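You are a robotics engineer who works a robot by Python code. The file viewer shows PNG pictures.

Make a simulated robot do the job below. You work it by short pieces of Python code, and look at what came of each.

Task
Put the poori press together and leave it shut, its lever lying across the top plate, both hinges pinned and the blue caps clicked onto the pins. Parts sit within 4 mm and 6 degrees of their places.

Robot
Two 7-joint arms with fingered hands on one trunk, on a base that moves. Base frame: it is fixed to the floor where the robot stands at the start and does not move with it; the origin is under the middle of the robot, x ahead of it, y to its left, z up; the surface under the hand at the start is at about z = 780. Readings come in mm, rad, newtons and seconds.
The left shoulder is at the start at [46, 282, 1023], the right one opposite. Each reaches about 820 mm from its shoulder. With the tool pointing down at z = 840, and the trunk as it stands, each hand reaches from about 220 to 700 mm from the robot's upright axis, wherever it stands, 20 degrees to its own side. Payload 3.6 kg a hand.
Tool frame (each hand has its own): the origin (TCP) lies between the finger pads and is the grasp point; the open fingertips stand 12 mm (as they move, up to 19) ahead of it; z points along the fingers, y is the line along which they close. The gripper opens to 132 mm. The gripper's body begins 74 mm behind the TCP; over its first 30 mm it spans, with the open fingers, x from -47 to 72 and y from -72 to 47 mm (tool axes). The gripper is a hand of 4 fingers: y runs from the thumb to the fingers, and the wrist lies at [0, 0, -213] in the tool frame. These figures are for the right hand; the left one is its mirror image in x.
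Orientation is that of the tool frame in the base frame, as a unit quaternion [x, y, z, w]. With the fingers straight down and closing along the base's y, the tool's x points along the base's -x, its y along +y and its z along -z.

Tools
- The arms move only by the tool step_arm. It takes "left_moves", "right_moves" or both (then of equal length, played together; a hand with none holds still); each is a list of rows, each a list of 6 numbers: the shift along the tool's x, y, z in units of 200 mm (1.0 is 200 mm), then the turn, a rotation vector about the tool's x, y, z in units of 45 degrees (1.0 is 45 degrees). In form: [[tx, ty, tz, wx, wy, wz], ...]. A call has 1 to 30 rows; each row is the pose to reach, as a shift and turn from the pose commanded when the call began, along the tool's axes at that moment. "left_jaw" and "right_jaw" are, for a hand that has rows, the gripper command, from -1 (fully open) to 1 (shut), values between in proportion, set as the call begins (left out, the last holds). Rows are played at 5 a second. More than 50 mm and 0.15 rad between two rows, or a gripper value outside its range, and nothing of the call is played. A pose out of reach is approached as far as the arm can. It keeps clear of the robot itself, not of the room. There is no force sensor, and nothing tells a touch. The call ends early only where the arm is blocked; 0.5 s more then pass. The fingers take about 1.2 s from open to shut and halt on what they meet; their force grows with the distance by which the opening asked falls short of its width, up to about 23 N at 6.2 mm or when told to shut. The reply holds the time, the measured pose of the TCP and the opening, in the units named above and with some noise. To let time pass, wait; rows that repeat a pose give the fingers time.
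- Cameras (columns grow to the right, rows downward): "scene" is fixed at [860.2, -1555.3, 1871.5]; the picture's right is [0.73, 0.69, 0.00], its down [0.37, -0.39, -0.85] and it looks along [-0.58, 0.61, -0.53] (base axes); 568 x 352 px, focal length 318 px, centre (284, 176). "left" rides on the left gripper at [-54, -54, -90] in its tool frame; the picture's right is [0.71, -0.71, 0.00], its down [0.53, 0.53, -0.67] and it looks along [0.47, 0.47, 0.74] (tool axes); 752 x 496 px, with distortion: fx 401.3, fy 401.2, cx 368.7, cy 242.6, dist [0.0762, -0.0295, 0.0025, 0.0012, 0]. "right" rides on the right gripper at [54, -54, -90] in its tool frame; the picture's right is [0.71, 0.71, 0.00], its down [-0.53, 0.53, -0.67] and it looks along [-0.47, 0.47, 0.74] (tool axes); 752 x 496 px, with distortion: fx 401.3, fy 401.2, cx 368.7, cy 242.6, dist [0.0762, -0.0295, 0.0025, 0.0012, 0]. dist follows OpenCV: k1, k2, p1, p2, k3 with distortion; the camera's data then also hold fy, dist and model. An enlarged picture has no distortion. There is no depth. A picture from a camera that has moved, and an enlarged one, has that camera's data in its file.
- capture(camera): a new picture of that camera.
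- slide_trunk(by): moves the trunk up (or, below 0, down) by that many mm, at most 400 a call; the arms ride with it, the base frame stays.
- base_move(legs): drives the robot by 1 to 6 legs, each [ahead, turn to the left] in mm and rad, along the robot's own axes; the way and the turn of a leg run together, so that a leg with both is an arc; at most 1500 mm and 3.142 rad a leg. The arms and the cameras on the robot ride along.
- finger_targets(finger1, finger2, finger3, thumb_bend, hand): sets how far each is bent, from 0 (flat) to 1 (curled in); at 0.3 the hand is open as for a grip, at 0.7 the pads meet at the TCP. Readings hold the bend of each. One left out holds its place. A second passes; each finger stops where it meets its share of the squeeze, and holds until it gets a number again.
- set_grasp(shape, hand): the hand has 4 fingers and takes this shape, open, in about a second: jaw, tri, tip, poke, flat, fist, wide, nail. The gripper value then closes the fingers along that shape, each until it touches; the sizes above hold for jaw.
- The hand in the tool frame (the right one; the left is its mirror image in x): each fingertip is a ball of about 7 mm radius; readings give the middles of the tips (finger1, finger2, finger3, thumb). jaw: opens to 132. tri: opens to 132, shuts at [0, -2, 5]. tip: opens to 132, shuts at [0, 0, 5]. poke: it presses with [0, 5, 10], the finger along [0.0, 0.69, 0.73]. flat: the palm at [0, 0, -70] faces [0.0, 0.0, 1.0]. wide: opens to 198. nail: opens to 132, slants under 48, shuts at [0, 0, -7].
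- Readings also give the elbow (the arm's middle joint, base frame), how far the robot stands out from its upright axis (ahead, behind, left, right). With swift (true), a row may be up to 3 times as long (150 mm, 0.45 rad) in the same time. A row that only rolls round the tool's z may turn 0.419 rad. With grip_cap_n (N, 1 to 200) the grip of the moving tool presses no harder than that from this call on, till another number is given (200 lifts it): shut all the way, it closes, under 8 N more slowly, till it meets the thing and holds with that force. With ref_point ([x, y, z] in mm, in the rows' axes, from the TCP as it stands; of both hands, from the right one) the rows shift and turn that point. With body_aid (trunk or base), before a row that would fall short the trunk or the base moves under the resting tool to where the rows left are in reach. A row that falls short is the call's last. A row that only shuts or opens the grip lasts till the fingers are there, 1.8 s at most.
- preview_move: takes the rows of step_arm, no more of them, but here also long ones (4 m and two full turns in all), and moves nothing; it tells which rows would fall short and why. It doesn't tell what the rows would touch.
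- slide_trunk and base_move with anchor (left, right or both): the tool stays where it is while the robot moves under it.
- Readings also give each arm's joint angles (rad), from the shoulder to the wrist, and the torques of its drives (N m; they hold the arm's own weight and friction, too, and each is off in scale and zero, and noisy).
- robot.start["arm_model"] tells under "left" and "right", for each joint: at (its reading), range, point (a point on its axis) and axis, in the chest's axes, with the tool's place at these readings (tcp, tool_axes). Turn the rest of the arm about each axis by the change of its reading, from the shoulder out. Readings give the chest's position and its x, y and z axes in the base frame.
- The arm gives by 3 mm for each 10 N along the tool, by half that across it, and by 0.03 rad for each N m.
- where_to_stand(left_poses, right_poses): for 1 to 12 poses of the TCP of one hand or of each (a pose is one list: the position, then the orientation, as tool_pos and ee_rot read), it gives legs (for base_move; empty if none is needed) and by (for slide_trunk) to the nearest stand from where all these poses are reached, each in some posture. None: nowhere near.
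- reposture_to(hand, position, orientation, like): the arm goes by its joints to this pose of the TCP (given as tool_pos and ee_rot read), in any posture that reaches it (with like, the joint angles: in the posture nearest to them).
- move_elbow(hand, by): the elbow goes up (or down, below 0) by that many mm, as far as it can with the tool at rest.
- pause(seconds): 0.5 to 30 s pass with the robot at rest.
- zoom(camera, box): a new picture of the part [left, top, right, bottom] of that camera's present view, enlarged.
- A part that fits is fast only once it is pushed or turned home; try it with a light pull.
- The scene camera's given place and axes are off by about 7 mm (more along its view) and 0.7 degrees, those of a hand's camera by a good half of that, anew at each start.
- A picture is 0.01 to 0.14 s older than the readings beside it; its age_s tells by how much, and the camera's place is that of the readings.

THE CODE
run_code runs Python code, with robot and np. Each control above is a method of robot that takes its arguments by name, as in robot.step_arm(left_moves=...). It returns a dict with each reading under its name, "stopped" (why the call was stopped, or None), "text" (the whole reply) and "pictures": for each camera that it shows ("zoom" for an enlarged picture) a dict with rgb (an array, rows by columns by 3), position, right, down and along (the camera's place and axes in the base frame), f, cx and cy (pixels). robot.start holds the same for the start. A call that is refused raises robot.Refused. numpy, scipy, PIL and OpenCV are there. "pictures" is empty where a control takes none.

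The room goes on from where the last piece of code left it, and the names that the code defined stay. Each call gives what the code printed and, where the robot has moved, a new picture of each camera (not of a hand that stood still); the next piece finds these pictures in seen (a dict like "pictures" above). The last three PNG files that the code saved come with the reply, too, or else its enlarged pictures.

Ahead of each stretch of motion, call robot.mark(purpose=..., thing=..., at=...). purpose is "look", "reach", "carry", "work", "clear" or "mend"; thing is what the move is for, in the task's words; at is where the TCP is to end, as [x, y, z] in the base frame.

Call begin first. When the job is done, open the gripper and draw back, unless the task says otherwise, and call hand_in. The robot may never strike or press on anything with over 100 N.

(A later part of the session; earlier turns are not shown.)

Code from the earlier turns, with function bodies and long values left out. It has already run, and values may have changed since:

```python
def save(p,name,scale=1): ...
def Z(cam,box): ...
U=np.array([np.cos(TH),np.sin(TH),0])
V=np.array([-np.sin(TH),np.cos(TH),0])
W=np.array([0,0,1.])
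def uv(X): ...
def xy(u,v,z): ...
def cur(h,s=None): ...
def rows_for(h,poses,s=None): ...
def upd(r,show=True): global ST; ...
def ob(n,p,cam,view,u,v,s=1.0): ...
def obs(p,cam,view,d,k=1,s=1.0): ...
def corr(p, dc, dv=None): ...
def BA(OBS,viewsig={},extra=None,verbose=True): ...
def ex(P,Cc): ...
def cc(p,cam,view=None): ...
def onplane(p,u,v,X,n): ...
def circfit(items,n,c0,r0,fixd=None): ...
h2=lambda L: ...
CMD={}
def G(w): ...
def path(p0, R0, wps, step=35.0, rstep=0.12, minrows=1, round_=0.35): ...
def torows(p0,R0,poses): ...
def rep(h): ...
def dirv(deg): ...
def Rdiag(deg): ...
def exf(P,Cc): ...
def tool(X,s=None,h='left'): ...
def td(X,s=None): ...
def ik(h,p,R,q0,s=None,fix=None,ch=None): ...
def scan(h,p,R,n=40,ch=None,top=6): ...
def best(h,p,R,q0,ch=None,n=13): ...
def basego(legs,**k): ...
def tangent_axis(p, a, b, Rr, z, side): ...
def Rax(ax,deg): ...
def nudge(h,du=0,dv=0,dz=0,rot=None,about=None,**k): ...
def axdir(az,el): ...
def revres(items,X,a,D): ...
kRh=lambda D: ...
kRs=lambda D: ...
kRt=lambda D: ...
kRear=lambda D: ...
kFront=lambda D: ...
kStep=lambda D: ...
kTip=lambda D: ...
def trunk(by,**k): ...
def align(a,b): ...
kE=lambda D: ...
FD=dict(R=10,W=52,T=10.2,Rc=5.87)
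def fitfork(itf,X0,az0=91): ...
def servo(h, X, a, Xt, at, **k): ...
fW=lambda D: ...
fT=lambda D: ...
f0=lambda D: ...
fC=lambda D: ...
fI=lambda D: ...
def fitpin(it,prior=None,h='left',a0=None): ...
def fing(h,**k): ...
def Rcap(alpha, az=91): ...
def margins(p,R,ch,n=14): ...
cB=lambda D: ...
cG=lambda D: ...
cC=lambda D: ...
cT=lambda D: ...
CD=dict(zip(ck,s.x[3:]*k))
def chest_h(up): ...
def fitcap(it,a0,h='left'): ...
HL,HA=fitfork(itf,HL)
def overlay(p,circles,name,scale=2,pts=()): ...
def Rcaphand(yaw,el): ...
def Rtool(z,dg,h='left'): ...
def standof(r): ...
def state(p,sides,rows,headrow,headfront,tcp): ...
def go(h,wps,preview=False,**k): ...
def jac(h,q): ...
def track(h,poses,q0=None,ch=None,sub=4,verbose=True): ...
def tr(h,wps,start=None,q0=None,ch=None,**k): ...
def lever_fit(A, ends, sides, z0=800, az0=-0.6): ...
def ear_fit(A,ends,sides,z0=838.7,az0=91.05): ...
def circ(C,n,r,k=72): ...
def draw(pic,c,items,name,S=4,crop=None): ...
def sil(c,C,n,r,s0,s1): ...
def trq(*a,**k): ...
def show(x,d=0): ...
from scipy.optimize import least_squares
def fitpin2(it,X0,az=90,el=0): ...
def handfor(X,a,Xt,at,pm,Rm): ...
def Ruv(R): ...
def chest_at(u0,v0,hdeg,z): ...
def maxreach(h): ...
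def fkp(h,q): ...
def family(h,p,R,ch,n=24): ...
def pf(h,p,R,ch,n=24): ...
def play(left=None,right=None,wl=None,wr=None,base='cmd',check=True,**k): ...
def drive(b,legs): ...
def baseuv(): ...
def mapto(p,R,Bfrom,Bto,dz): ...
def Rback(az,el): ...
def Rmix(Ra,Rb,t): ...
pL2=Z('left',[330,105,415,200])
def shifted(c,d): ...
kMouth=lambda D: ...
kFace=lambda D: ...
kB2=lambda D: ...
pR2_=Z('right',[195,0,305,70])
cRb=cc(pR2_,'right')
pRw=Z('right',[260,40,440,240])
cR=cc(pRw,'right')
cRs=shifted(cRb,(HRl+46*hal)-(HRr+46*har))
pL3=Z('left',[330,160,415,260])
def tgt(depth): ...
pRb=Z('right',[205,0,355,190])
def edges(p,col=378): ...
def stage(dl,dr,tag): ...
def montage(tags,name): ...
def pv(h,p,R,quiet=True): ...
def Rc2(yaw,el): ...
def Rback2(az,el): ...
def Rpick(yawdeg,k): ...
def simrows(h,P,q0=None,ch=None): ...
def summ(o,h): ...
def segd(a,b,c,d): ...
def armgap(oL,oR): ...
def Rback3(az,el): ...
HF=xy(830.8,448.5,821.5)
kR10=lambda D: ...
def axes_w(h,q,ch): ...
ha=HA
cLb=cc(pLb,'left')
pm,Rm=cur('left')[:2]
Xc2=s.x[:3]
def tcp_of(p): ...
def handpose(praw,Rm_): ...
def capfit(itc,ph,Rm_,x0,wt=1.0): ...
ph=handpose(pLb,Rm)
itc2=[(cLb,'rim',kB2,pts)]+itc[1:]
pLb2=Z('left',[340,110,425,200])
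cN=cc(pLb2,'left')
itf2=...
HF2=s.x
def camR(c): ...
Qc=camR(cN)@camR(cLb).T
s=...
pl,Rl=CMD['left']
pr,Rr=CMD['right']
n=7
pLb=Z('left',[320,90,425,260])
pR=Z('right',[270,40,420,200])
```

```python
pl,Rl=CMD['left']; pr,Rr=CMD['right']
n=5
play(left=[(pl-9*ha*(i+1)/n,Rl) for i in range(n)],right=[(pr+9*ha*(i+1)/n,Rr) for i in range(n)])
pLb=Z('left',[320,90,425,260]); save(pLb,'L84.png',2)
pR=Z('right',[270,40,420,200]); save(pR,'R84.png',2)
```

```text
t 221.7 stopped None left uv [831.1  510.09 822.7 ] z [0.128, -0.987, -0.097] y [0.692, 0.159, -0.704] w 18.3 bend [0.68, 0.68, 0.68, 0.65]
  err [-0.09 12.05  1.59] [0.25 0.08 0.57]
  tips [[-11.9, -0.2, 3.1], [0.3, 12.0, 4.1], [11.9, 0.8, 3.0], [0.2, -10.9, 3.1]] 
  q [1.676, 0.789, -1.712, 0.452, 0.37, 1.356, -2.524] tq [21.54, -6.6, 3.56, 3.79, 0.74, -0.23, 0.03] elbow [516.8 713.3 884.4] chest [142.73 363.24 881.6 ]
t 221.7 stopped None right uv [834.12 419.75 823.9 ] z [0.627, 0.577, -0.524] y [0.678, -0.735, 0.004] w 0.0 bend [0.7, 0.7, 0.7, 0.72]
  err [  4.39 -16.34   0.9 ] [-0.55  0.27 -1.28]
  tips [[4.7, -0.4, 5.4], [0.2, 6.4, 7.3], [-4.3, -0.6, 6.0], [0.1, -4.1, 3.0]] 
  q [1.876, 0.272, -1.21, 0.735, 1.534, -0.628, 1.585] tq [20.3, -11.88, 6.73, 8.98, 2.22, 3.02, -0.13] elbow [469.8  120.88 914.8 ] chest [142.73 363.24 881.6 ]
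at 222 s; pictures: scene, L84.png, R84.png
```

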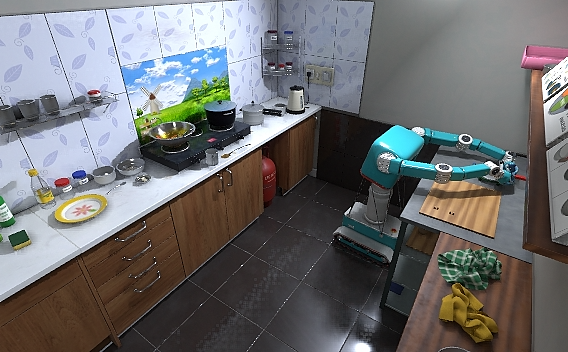

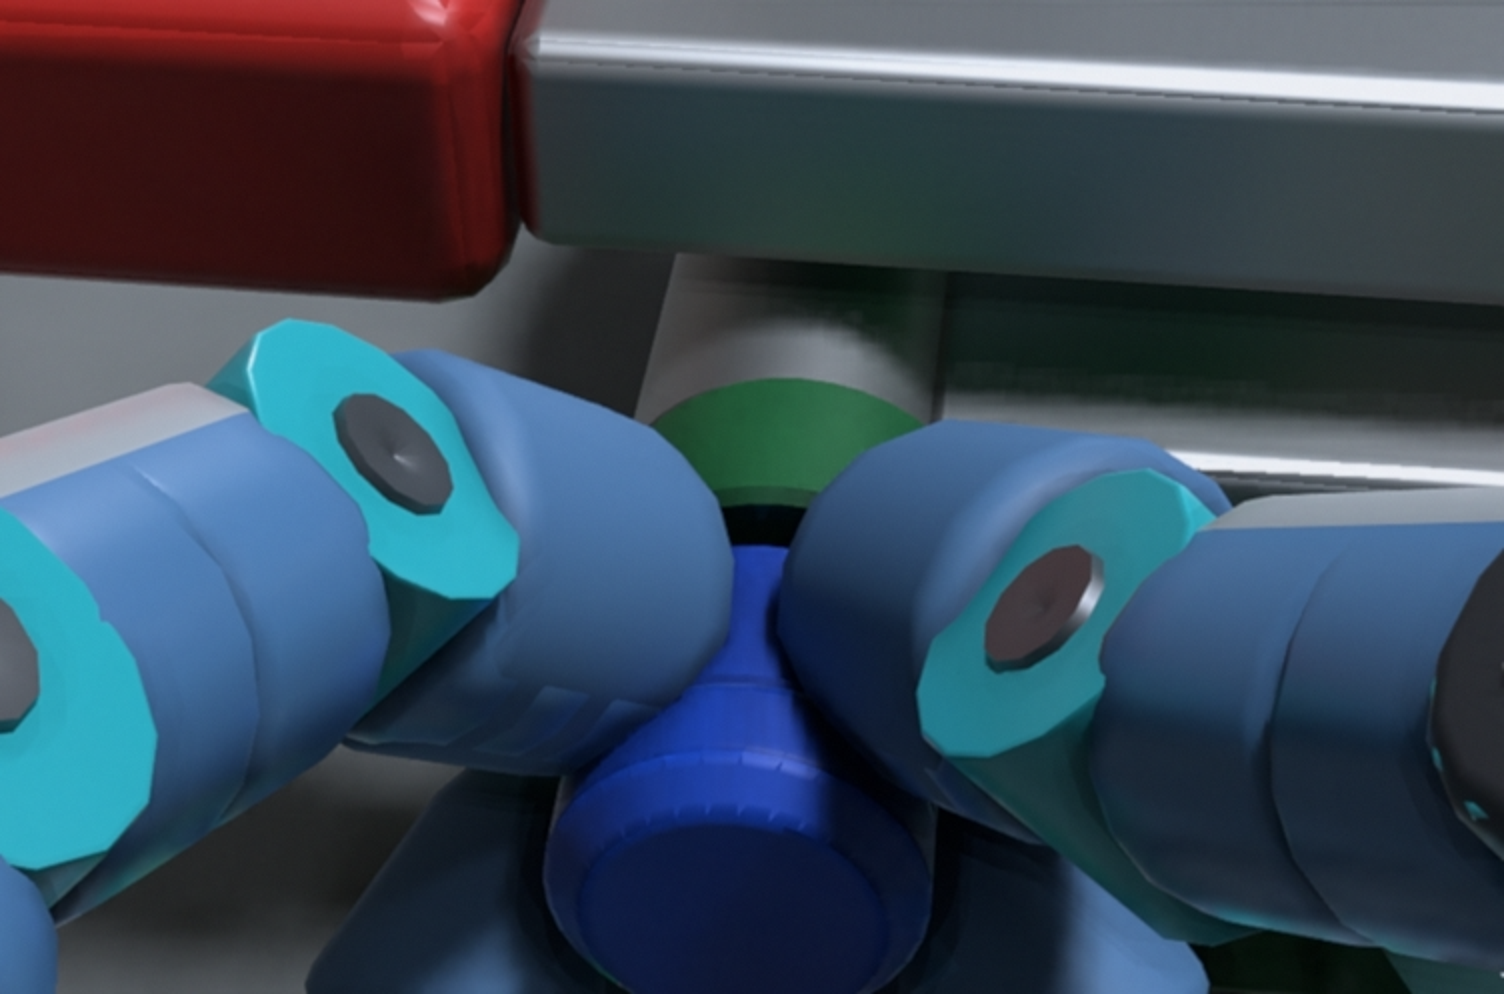

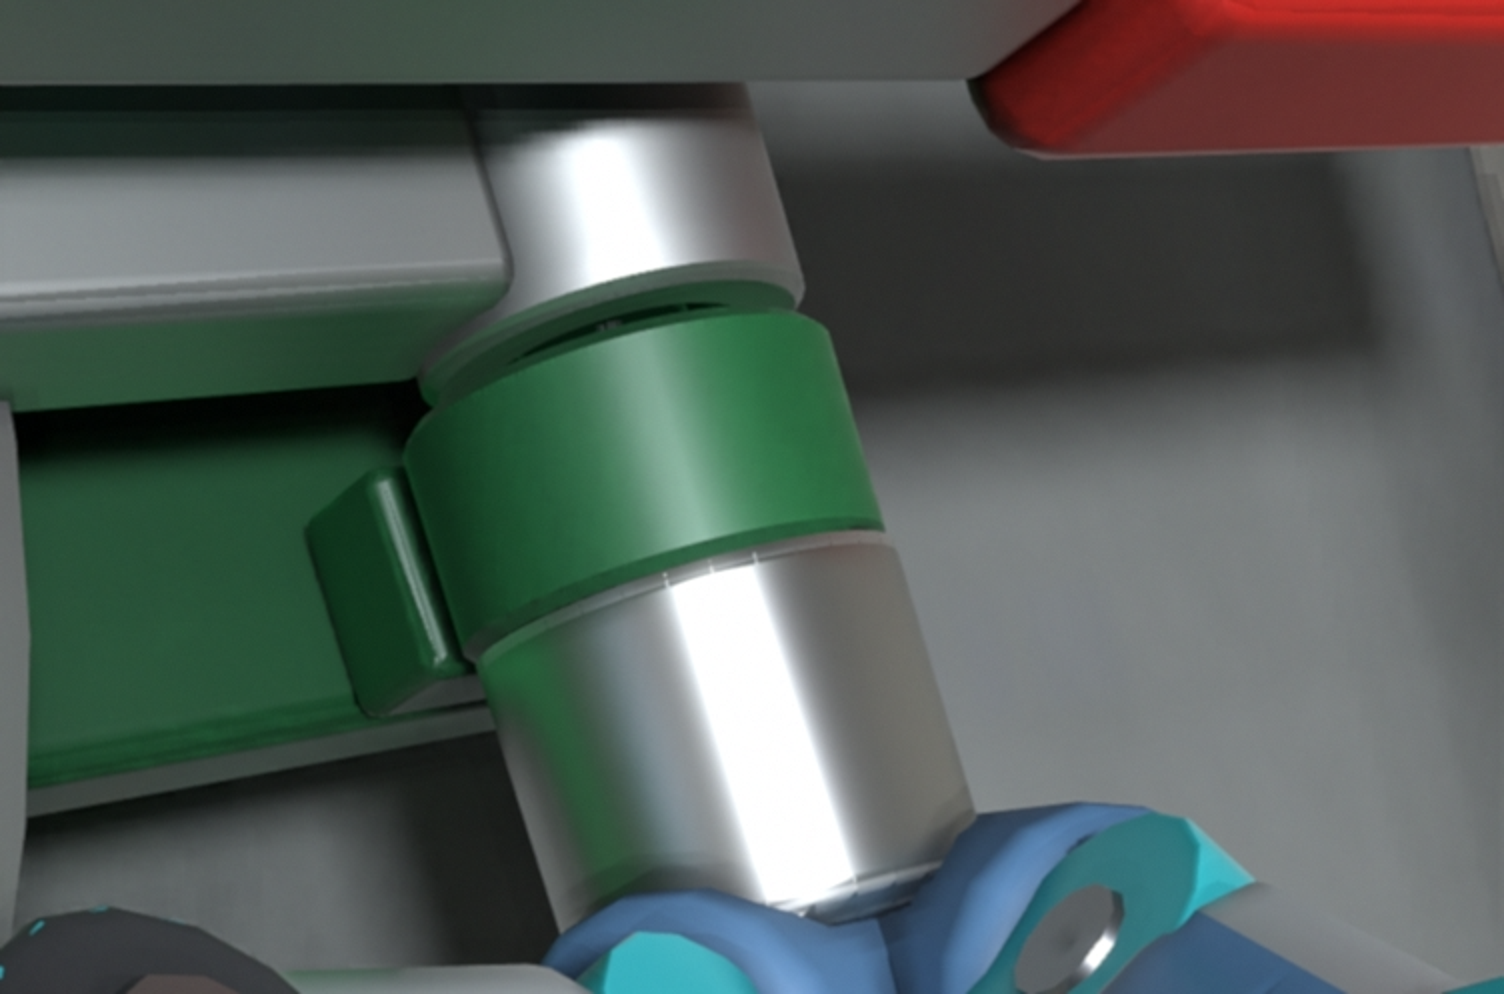

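```python
for h in ('left','right'):
    p,R=cur(h); pc,Rc=CMD[h]
    print(h,'meas',np.round(uv(p),1),'cmd',np.round(uv(pc),1)); print(np.round(Rc,3))
print(ha)
import inspect
```

```text
left meas [831.1 510.1 822.7] cmd [831.2 498.  821.1]
[[-0.69  0.65  0.3 ]
 [-0.15  0.28 -0.95]
 [-0.7  -0.7  -0.09]]
right meas [834.1 419.8 823.9] cmd [829.7 436.1 823. ]
[[ 0.29  0.82  0.49]
 [ 0.42 -0.57  0.7 ]
 [ 0.86  0.   -0.52]]
[-0.21  0.98  0.  ]
at 222 s; pictures: none, as the robot has not moved
```

```python
p0=Z('left',[320,90,425,260]); 
pl,Rl=CMD['left'][:2]; pr,Rr=CMD['right'][:2]
robot.mark(purpose='work',thing='far blue cap: light test pull',at=[float(x) for x in pl+15.5*ha])
r=play(left=[(pl+15.5*ha*(i+1)/7,Rl) for i in range(7)], right=[(pr-x*ha,Rr) for x in (2.7,5.5,8.2,11,15,20,25)])
p1=Z('left',[320,90,425,260])
from PIL import Image
im=np.hstack([p0['rgb'],p1['rgb']]); Image.fromarray(im).resize((im.shape[1]*2,im.shape[0]*2),Image.LANCZOS).save('a.png')
```

```text
t 223.6 stopped None left uv [830.34 512.48 822.9 ] z [0.117, -0.989, -0.091] y [0.693, 0.147, -0.706] w 18.0 bend [0.68, 0.67, 0.68, 0.65]
  err [-0.56 -1.06  1.79] [-0.09  0.16 -0.1 ]
  tips [[-11.8, 0.3, 3.6], [0.3, 12.0, 4.1], [10.6, -0.5, 2.8], [0.2, -10.9, 3.1]] 
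  q [1.67, 0.771, -1.702, 0.41, 0.365, 1.391, -2.517] tq [15.42, 6.57, 1.27, -2.57, 0.07, 0.21, 0.06] elbow [515.4  710.82 879.5 ] chest [143.11 365.2  881.7 ]
t 223.6 stopped None right uv [828.95 411.49 823.7 ] z [0.617, 0.596, -0.514] y [0.694, -0.72, -0.002] w 0.0 bend [0.7, 0.7, 0.7, 0.72]
  err [-1.24  0.39  0.7 ] [ 0.11  0.01 -0.05]
  tips [[4.7, -0.4, 5.4], [0.8, 6.4, 6.6], [-4.3, -0.6, 6.0], [0.4, -5.6, 4.4]] 
  q [1.854, 0.323, -1.199, 0.813, 1.527, -0.627, 1.59] tq [15.01, 3.56, 3.98, 0.35, 0.07, 0.5, -0.07] elbow [470.13 106.86 911.6 ] chest [143.11 365.2  881.7 ]
at 224 s; pictures: scene, right
```

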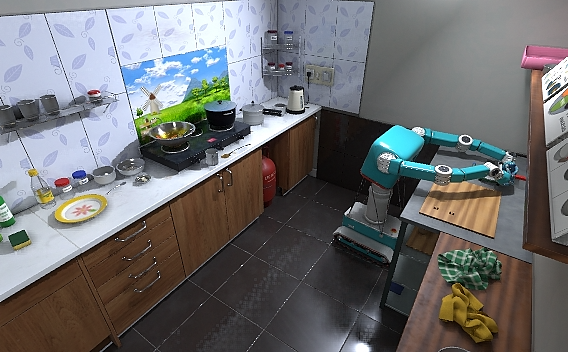

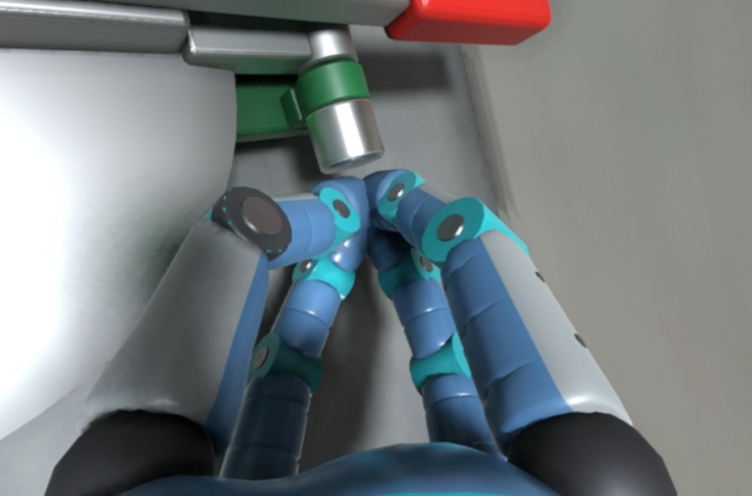

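```python
p1=Z('left',[320,90,425,260])
im=np.hstack([p0['rgb'],p1['rgb']]); Image.fromarray(im).resize((int(im.shape[1]*1.5),int(im.shape[0]*1.5)),Image.LANCZOS).save('b.png')
p2=robot.capture(camera='left')['pictures']['left']; save(p2,'c.png',1)
print(im.shape)
```

```text
(497, 1504, 3)
at 224 s; pictures: c.png
```

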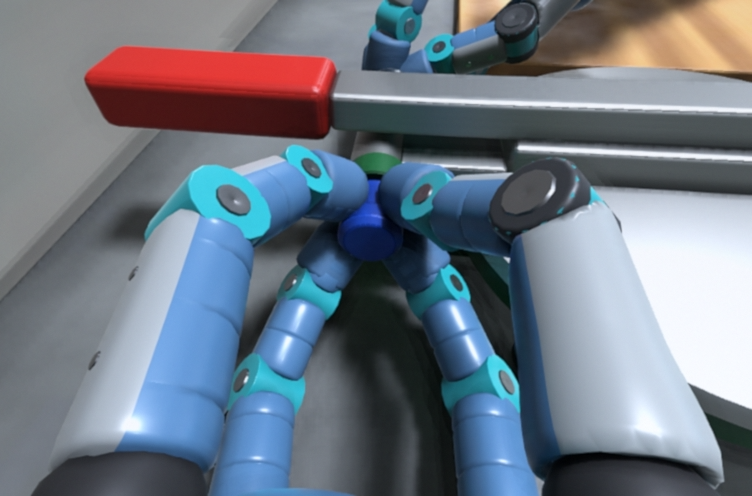

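```python
im=np.hstack([p0['rgb'][:,200:552],p1['rgb'][:,200:552]]); Image.fromarray(im).save('b.png')
```

```text
at 224 s; pictures: b.png
```

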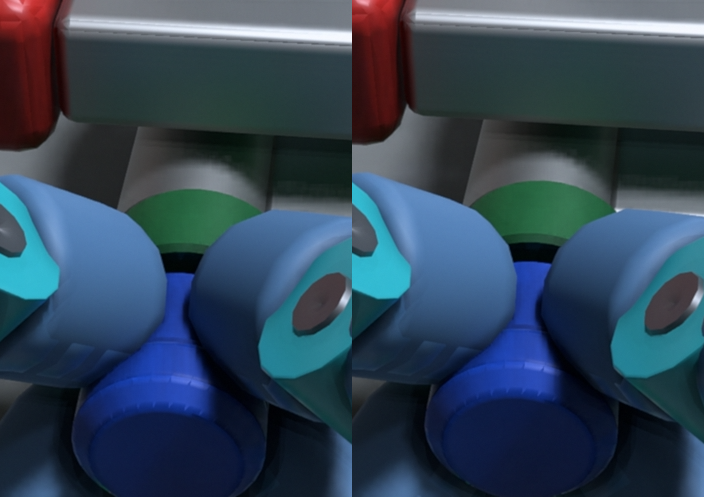

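```python
pl,Rl=CMD['left'][:2]; pr,Rr=CMD['right'][:2]
print(uv(pl),uv(pr))
pl0=pl-1.5*ha
Lw=[(pl0+30*ha+xy(-3,0,3)-xy(0,0,0),Rl),(xy(800,560,880),Rl),(xy(735,580,960),Rl)]
Lp=path(pl0,Rl,Lw,step=22)
Rw=[(xy(812,392,850),Rr),(xy(770,345,900),Rr),(xy(715,290,960),Rr)]
Rp=path(pr,Rr,Rw,step=22)
oL=simrows('left',Lp); summ(oL,'left'); oR=simrows('right',Rp); summ(oR,'right')
for x in Lp: print(uv(x[0]))
print(len(Lp),len(Rp))
for x in oL: print(x[0].round(2),uv(x[2][3]).round())
for x in oR: print(x[0].round(2),uv(x[2][3]).round())
```

```text
[830.9  513.54 821.11] [830.19 411.1  823.  ]
left n 11 q [ 1.94  1.37 -1.73  1.21  0.29  1.16 -2.39] err 0.0 margin 0.30 elbow [426. 846. 989.] min z 876 max v 846
right n 12 q [ 1.94  0.93 -1.13  1.58  1.53 -0.84  1.93] err 0.0 margin 0.75 elbow [420. -62. 989.] min z 913 max v 98
[830.11 518.98 821.8 ]
[826.36 534.6  827.44]
[819.91 546.15 839.48]
[811.27 552.61 856.99]
[801.54 558.08 874.75]
[790.21 562.85 891.68]
[777.38 566.96 907.84]
[764.34 570.97 923.89]
[751.3  574.98 939.94]
[739.35 578.66 954.65]
[735. 580. 960.]
11 12
[ 1.66  0.74 -1.7   0.33  0.36  1.44 -2.51] [519. 703. 876.]
[ 1.66  0.8  -1.7   0.39  0.36  1.44 -2.51] [515. 719. 883.]
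[ 1.68  0.89 -1.71  0.52  0.36  1.4  -2.52] [508. 742. 897.]
[ 1.72  0.97 -1.71  0.65  0.35  1.35 -2.51] [499. 762. 915.]
[ 1.75  1.05 -1.72  0.76  0.35  1.31 -2.5 ] [489. 780. 930.]
[ 1.79  1.12 -1.72  0.87  0.34  1.27 -2.49] [478. 795. 944.]
[ 1.82  1.19 -1.72  0.97  0.33  1.23 -2.47] [466. 810. 957.]
[ 1.86  1.25 -1.73  1.06  0.32  1.21 -2.45] [454. 823. 969.]
[ 1.89  1.31 -1.73  1.13  0.31  1.18 -2.43] [441. 834. 978.]
[ 1.93  1.36 -1.73  1.19  0.3   1.16 -2.4 ] [430. 843. 987.]
[ 1.94  1.37 -1.73  1.21  0.29  1.16 -2.39] [426. 846. 989.]
[ 1.85  0.34 -1.2   0.84  1.52 -0.63  1.6 ] [472.  98. 913.]
[ 1.86  0.41 -1.21  0.95  1.49 -0.64  1.68] [472.  79. 922.]
[ 1.87  0.48 -1.22  1.05  1.47 -0.66  1.74] [470.  60. 931.]
[ 1.88  0.54 -1.22  1.14  1.46 -0.68  1.79] [467.  41. 939.]
[ 1.89  0.6  -1.21  1.22  1.45 -0.7   1.83] [463.  24. 947.]
[ 1.89  0.66 -1.2   1.29  1.45 -0.72  1.86] [458.   8. 954.]
[ 1.9   0.72 -1.19  1.36  1.46 -0.75  1.89] [452.  -7. 961.]
[ 1.91  0.77 -1.18  1.42  1.47 -0.77  1.9 ] [445. -21. 968.]
[ 1.92  0.82 -1.17  1.48  1.48 -0.79  1.92] [438. -34. 975.]
[ 1.93  0.87 -1.15  1.53  1.5  -0.81  1.93] [430. -47. 981.]
[ 1.94  0.91 -1.14  1.57  1.52 -0.83  1.93] [423. -58. 987.]
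[ 1.94  0.93 -1.13  1.58  1.53 -0.84  1.93] [420. -62. 989.]
at 224 s; pictures: none, as the robot has not moved
```

```python
robot.mark(purpose='clear',thing='far blue cap',at=[float(x) for x in xy(760,562,945)])
pl0=pl-1.8*ha
r=play(left=[(pl0,Rl)]*2,wl=36)
Lp=[(pl0+d*ha+np.array([0,0,dz]),Rl) for d,dz in ((5,0),(14,0),(24,0.5))]
Lp+=path(Lp[-1][0],Rl,[(xy(822,548,840),Rl),(xy(800,556,885),Rl),(xy(760,562,945),Rl)],step=24)
Rp=path(pr,Rr,[(xy(812,392,850),Rr),(xy(775,350,900),Rr),(xy(735,310,950),Rr)],step=22,minrows=len(Lp))
print(len(Lp),len(Rp))
oL=simrows('left',Lp); summ(oL,'left'); oR=simrows('right',Rp); summ(oR,'right')
r=play(left=Lp,right=Rp)
```

```text
t 224.5 stopped None left uv [829.57 510.59 821.4 ] z [0.119, -0.988, -0.093] y [0.691, 0.15, -0.707] w 30.8 bend [0.62, 0.63, 0.63, 0.6]
  err [-1.37 -1.15  0.29] [0.04 0.22 0.05]
  tips [[-20.2, -0.8, 3.6], [-0.1, 20.3, 3.8], [18.4, 0.2, 3.7], [-0.5, -21.4, 4.3]] 
  q [1.672, 0.784, -1.703, 0.44, 0.363, 1.374, -2.522] tq [17.46, 5.74, 2.04, -2.69, 0.52, 0.3, 0.1] elbow [517.46 713.57 883.1 ] chest [143.23 365.28 881.6 ]
11 11
left n 11 q [ 1.88  1.27 -1.68  1.09  0.28  1.17 -2.4 ] err 1.1 margin 0.16 elbow [450. 824. 976.] min z 866 max v 824
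right n 11 q [ 1.94  0.84 -1.15  1.49  1.51 -0.82  1.91] err 0.0 margin 0.75 elbow [434. -38. 984.] min z 913 max v 98
t 227.3 stopped None left uv [758.31 562.75 947.4 ] z [0.118, -0.989, -0.092] y [0.691, 0.149, -0.707] w 34.9 bend [0.59, 0.59, 0.59, 0.6]
  err [-1.69  0.75  2.4 ] [-0.04  0.26  0.01]
  tips [[-24.6, -0.4, 4.7], [-0.3, 24.8, 5.0], [25.3, -0.1, 4.5], [-0.2, -24.7, 6.1]] 
  q [1.936, 1.267, -1.784, 1.103, 0.346, 1.175, -2.431] tq [13.56, 3.13, 4.31, -2.75, 0.54, 0.22, 0.03] elbow [449.04 822.74 987.2 ] chest [143.48 366.05 882.3 ]
t 227.3 stopped None right uv [734.   311.37 951.  ] z [0.616, 0.595, -0.516] y [0.694, -0.72, -0.003] w 0.0 bend [0.7, 0.7, 0.7, 0.72]
  err [-1.    1.37  1.  ] [ 0.07  0.16 -0.07]
  tips [[4.7, -0.4, 5.4], [0.8, 6.4, 6.6], [-4.3, -0.6, 6.0], [0.4, -5.6, 4.4]] 
  q [1.979, 0.853, -1.203, 1.485, 1.545, -0.791, 1.915] tq [12.54, 2.76, 5.29, -1.22, -0.15, 0.6, -0.09] elbow [434.68 -36.21 993.2 ] chest [143.48 366.05 882.3 ]
at 227 s; pictures: scene, right, left
```

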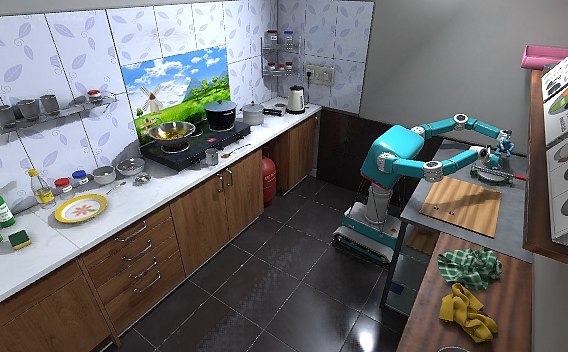

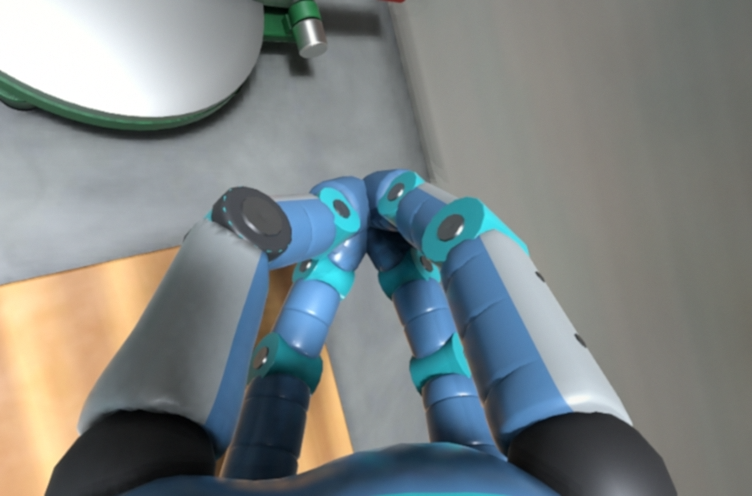

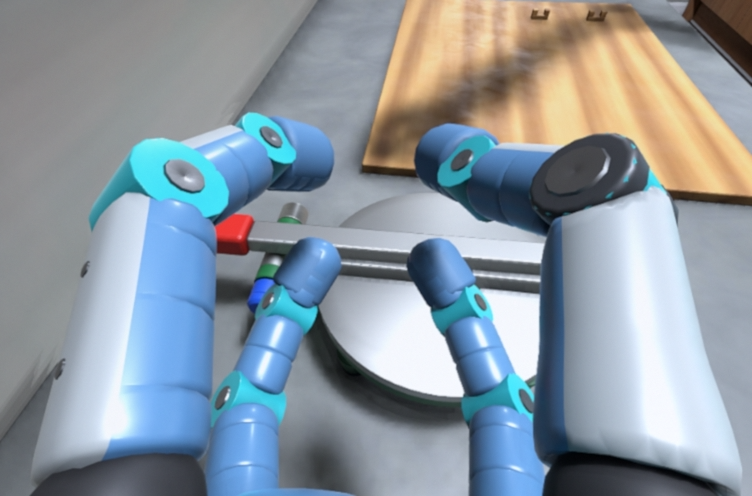

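```python
pl,Rl=CMD['left'][:2]; pr,Rr=CMD['right'][:2]
Lp=path(pl,Rl,[(xy(712,590,985),Rl)],step=14,minrows=6)
Rp=path(pr,Rr,[(xy(680,265,995),Rr)],step=18,minrows=len(Lp))
print(len(Lp),len(Rp))
oL=simrows('left',Lp); summ(oL,'left'); oR=simrows('right',Rp); summ(oR,'right')
mv=max(uv(x[2][3])[1] for x in oL)
assert mv<868
robot.mark(purpose='clear',thing='poori press',at=[float(x) for x in xy(712,590,985)])
r=play(left=Lp,right=Rp,wl=132,wr=132)
```

```text
7 7
left n 7 q [ 2.04  1.46 -1.8   1.3   0.3   1.15 -2.36] err 0.0 margin 0.57 elbow [ 403.  860. 1006.] min z 986 max v 860
right n 7 q [ 2.01  1.06 -1.14  1.69  1.63 -0.87  1.95] err 0.0 margin 0.82 elbow [ 393.  -88. 1014.] min z 994 max v -42
t 229.1 stopped None left uv [710.23 590.02 985.4 ] z [0.118, -0.989, -0.092] y [0.691, 0.149, -0.707] w 131.1 bend [0.3, 0.3, 0.3, 0.3]
  err [-1.77  0.02  0.4 ] [-0.04  0.26  0.01]
  tips [[-73.6, -0.2, 5.1], [0.3, 73.2, 5.2], [73.2, -0.3, 5.2], [-0.2, -73.3, 5.0]] 
  q [2.023, 1.463, -1.766, 1.312, 0.279, 1.14, -2.344] tq [12.13, 2.2, 4.77, -2.62, 0.47, 0.15, 0.08] elbow [ 403.01  861.12 1003.8 ] chest [143.29 366.09 882.3 ]
t 229.1 stopped None right uv [679.56 266.63 996.6 ] z [0.616, 0.596, -0.515] y [0.694, -0.72, -0.002] w 131.4 bend [0.3, 0.3, 0.3, 0.3]
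  err [-0.44  1.63  1.6 ] [ 0.09  0.11 -0.03]
  tips [[72.3, 0.0, 5.2], [0.0, 73.0, 6.2], [-72.6, -0.5, 5.1], [0.8, -72.7, 6.1]] 
  q [2.007, 1.052, -1.121, 1.689, 1.62, -0.887, 1.955] tq [11.21, 2.23, 4.9, -0.96, -0.15, 0.54, -0.02] elbow [ 392.32  -87.97 1017.5 ] chest [143.29 366.09 882.3 ]
at 229 s; pictures: scene, right, left
```

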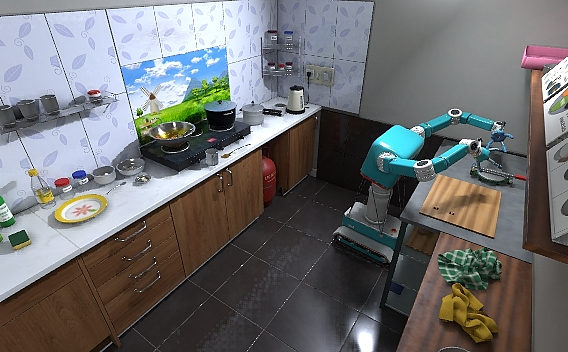

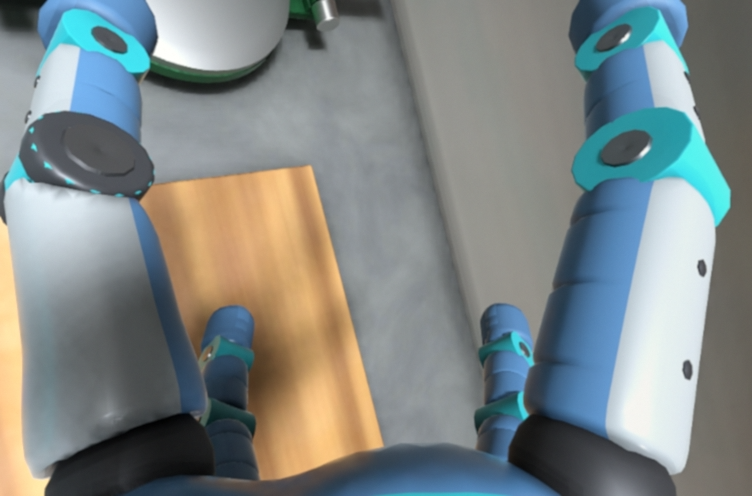

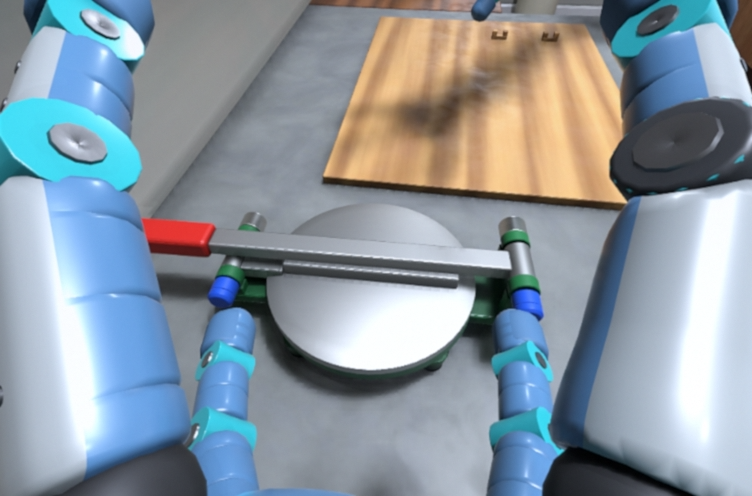

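```python
a=Z('left',[170,195,320,325]); b=Z('left',[450,195,600,325]); c=Z('right',[270,0,370,60])
save(a,'far.png',1); save(b,'near.png',1); save(c,'farhead.png',1)
```

```text
at 229 s; pictures: far.png, near.png, farhead.png
```

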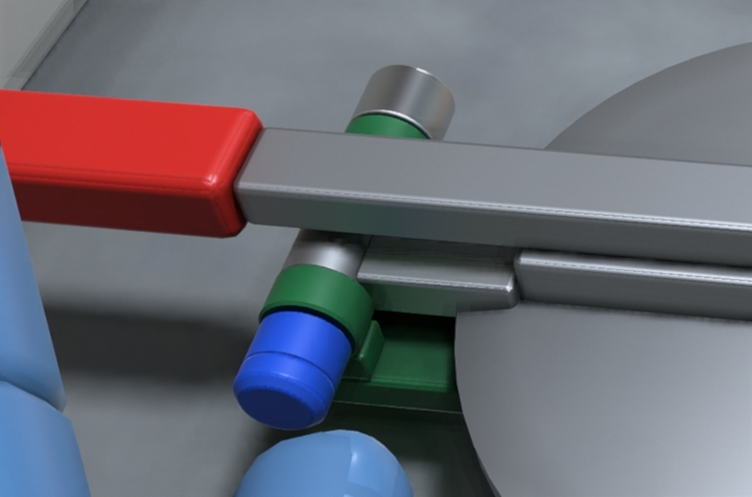

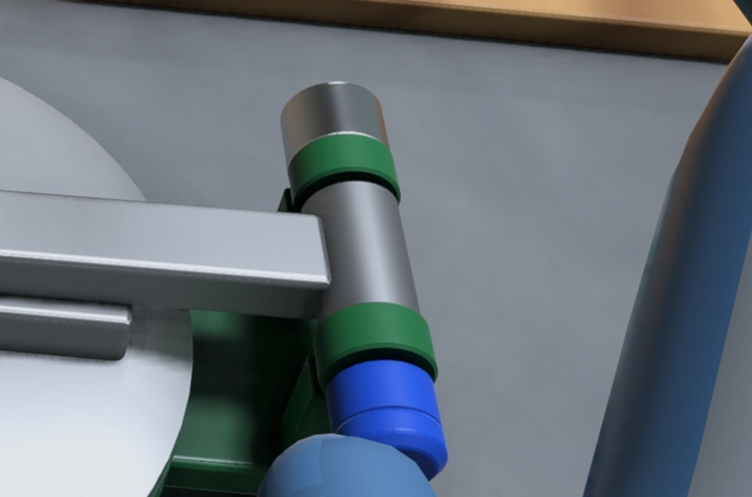

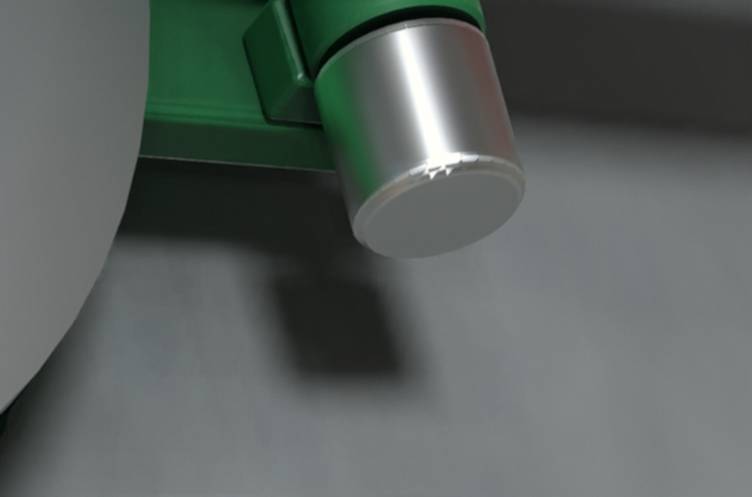

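```python
import os,glob,time,types
g=globals()
print([ (k,type(v).__name__) for k,v in g.items() if not k.startswith('_') and isinstance(v,(list,dict)) ])
print([k for k,v in g.items() if isinstance(v,types.FunctionType)])
fs=sorted(glob.glob('*.png'),key=os.path.getmtime)
print(os.getcwd(),[(f,int(time.time()-os.path.getmtime(f))) for f in fs[-40:]])
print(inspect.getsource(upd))
for k,v in list(g.items()):
    if isinstance(v,dict) and 'time' in v: print(k,v['time'])
    if isinstance(v,dict) and 'rgb' in v: print('pic',k,v['rgb'].shape,np.round(uv(np.array(v['position'])),1),round(v['f']))
```

```text
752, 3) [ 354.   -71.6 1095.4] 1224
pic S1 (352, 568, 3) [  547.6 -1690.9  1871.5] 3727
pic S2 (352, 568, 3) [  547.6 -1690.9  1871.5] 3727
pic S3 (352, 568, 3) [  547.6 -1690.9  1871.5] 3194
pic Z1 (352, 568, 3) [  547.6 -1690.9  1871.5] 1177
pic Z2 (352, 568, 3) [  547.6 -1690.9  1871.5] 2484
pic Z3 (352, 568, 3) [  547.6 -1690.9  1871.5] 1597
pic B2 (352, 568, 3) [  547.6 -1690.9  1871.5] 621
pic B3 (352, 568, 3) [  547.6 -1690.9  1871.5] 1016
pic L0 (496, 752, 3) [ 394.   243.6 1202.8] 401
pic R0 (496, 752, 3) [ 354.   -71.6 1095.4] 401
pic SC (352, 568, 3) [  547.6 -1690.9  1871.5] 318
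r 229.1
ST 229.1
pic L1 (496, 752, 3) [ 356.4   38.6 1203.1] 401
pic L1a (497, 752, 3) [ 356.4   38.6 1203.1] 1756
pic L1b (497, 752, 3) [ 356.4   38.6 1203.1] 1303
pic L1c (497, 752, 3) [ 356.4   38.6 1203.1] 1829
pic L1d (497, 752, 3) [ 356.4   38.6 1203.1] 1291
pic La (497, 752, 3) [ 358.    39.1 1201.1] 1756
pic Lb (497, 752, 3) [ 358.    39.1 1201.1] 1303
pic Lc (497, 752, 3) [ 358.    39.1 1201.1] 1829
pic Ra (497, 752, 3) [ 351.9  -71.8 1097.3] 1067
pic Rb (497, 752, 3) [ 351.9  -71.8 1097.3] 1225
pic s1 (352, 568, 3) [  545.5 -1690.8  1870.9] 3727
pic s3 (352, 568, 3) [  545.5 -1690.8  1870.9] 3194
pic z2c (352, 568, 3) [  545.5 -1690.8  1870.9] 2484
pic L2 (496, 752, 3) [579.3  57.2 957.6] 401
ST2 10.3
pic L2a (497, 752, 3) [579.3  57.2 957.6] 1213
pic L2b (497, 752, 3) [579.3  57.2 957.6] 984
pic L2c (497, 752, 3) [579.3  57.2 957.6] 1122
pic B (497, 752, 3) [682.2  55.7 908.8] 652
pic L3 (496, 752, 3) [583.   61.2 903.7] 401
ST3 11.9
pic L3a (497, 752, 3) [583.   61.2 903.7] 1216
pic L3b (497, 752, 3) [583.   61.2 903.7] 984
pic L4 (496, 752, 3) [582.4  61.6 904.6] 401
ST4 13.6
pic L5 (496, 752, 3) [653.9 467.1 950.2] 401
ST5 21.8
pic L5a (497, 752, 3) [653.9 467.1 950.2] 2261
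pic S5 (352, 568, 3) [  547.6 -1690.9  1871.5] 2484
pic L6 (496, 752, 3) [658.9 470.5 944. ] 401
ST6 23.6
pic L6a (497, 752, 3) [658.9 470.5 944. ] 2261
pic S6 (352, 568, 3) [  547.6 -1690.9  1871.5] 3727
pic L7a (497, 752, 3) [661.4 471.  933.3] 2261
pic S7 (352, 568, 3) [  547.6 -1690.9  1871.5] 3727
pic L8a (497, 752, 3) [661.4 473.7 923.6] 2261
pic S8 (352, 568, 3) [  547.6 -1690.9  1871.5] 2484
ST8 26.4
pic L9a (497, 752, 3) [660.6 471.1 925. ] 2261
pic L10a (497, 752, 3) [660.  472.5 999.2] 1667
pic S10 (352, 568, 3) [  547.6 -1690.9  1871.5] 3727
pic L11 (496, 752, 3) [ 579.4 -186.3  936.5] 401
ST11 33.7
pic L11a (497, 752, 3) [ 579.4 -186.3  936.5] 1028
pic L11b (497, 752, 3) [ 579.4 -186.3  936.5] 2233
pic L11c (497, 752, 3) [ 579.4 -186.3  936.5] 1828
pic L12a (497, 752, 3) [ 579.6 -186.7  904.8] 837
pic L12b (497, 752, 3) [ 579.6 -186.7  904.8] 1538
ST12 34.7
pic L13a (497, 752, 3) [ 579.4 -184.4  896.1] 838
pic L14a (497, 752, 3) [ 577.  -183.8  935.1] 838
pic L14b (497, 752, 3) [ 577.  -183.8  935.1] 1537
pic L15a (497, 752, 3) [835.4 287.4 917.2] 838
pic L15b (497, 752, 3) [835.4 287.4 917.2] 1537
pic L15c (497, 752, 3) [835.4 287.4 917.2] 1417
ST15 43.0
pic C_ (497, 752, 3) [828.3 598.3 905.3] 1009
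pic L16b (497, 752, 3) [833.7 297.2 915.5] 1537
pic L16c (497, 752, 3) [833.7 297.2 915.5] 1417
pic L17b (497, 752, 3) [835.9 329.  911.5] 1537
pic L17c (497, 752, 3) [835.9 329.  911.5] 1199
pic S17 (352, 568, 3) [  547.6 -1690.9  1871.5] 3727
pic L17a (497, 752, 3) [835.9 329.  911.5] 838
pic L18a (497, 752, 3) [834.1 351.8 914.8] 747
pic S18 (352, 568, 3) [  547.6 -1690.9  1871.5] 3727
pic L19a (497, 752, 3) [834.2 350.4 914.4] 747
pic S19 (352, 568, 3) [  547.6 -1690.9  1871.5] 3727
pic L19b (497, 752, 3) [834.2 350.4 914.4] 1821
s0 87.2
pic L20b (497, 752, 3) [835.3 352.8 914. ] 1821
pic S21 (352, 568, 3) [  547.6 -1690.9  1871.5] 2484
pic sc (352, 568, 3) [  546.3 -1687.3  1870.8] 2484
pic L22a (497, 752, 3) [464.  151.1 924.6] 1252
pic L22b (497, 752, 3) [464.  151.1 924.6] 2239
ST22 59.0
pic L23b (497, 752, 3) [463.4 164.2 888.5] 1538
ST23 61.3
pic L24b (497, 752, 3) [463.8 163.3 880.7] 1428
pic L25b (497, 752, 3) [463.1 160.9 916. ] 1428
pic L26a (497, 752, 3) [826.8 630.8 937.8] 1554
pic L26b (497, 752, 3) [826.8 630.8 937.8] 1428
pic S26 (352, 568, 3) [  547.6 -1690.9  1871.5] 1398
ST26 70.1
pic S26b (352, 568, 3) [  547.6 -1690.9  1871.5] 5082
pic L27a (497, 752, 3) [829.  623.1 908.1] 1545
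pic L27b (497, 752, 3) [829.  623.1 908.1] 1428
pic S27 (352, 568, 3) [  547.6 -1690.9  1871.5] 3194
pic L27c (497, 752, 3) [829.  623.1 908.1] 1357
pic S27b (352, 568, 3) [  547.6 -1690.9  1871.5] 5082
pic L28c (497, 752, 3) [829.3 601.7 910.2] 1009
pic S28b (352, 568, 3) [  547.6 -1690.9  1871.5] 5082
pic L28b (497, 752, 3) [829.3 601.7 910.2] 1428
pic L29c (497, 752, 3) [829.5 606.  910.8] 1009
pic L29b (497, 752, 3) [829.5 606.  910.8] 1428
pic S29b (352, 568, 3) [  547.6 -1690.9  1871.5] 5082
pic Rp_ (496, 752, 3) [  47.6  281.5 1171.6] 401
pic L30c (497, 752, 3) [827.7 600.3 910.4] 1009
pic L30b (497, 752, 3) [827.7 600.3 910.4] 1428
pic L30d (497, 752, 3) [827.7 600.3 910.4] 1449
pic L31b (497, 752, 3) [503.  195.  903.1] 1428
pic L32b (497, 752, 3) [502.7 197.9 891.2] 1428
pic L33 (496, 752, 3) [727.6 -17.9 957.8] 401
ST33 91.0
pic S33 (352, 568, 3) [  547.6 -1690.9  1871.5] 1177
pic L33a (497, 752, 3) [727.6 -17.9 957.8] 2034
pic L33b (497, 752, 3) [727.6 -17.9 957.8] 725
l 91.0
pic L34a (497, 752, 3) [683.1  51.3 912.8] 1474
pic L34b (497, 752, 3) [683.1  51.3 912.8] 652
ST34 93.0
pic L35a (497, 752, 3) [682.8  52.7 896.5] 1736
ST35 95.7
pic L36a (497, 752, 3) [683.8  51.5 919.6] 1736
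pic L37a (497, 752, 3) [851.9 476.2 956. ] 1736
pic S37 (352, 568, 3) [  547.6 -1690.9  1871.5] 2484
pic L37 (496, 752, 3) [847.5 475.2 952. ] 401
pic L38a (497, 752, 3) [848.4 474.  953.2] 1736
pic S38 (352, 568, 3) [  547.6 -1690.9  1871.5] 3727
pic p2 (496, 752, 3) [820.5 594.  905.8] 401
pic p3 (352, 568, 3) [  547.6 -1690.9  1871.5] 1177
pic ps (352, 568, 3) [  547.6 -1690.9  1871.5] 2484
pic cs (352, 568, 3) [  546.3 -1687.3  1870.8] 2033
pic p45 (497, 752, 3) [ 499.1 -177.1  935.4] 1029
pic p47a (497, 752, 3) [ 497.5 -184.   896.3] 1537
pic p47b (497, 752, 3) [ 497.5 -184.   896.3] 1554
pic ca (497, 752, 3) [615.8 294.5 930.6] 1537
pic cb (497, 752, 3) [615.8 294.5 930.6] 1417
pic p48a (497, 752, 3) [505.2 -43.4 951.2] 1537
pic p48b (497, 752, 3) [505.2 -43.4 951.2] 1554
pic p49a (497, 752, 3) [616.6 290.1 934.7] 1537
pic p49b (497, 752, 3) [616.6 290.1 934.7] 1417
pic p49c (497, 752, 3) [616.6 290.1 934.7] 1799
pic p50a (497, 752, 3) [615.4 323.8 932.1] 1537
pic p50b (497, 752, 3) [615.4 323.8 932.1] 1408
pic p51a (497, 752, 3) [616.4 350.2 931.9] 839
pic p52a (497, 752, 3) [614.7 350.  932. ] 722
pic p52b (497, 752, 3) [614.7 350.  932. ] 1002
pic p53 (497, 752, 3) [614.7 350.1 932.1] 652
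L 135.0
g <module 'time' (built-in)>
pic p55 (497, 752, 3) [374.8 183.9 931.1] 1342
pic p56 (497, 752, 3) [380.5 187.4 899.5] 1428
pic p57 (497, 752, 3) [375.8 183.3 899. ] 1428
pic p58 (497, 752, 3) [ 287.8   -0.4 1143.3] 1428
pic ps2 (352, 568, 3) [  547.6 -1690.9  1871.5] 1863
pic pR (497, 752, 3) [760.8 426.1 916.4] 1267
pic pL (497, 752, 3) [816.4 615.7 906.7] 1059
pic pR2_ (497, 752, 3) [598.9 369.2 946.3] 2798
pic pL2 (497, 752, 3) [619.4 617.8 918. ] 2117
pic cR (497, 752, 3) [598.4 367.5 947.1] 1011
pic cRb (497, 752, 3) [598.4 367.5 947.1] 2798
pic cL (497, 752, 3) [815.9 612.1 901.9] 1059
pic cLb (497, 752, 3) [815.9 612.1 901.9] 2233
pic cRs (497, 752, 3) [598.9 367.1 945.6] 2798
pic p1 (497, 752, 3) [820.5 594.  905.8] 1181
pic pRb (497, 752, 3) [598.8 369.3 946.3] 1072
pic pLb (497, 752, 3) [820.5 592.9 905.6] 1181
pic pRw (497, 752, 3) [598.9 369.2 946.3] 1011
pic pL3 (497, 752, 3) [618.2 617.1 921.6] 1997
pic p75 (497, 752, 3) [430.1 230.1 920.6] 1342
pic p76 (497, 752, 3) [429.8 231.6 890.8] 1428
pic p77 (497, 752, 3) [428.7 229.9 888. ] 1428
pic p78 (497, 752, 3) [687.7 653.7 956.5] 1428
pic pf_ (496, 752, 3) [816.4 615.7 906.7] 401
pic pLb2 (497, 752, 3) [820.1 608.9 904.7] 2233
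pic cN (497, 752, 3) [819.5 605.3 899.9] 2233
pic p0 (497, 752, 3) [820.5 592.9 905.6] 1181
at 229 s; pictures: none, as the robot has not moved
```

```python
fs=sorted(glob.glob('*.png'),key=os.path.getmtime)
print(os.getcwd(),[(f,int(time.time()-os.path.getmtime(f))) for f in fs[-40:]])
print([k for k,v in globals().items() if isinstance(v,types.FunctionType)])
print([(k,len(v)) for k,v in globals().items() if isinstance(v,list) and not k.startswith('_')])
def tile(ps,name,w=376):
    ims=[np.array(Image.fromarray(p['rgb']).resize((w,int(w*497/752)),Image.LANCZOS)) for p in ps]
    while len(ims)%2: ims.append(ims[-1]*0)
    Image.fromarray(np.vstack([np.hstack(ims[i:i+2]) for i in range(0,len(ims),2)])).save(name)
tile([pR2_,cRb,cRs,pRb],'t1.png'); tile([pL2,pL3,pRw,cR],'t2.png'); tile([pLb2,cN,cLb,pLb],'t3.png')
```

```text
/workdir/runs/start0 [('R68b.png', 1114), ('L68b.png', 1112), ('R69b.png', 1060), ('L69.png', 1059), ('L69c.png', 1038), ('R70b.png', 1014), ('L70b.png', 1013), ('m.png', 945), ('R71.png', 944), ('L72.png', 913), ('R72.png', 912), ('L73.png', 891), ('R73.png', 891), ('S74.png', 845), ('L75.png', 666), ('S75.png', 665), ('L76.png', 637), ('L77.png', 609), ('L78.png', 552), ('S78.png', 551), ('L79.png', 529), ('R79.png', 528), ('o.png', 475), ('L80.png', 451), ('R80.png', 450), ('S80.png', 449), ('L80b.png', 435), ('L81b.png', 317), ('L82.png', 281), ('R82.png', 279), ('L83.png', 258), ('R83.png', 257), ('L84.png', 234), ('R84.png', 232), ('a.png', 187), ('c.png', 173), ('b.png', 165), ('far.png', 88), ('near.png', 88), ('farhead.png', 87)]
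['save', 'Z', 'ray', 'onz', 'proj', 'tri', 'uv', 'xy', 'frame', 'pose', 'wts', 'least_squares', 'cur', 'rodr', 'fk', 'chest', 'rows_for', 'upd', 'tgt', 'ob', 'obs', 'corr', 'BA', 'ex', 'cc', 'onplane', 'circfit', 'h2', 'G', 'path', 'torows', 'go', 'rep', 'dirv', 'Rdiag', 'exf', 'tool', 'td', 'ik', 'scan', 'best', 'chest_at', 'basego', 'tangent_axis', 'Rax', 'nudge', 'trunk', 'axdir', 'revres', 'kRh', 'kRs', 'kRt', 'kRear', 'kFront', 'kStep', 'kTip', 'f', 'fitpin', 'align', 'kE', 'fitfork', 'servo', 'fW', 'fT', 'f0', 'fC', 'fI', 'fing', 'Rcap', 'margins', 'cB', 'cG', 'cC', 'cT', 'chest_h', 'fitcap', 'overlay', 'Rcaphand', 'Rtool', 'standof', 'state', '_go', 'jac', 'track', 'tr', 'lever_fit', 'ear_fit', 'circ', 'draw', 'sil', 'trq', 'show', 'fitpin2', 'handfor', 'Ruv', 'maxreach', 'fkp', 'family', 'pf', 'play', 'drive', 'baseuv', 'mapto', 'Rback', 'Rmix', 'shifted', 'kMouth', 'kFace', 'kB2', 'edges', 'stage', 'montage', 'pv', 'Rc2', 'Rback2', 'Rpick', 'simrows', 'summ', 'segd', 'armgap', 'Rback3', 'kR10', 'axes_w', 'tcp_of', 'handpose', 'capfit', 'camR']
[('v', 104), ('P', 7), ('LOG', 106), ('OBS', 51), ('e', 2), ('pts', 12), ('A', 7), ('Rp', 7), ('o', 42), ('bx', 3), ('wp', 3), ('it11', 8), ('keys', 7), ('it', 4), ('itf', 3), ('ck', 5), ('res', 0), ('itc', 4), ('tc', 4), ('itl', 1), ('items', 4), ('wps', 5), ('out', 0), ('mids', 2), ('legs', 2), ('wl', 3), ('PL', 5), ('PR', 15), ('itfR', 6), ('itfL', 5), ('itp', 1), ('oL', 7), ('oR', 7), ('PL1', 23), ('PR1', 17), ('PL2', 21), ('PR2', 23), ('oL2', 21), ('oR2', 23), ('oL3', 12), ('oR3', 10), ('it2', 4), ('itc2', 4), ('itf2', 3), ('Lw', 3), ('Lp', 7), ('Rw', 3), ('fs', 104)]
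at 229 s; pictures: t1.png, t2.png, t3.png
```

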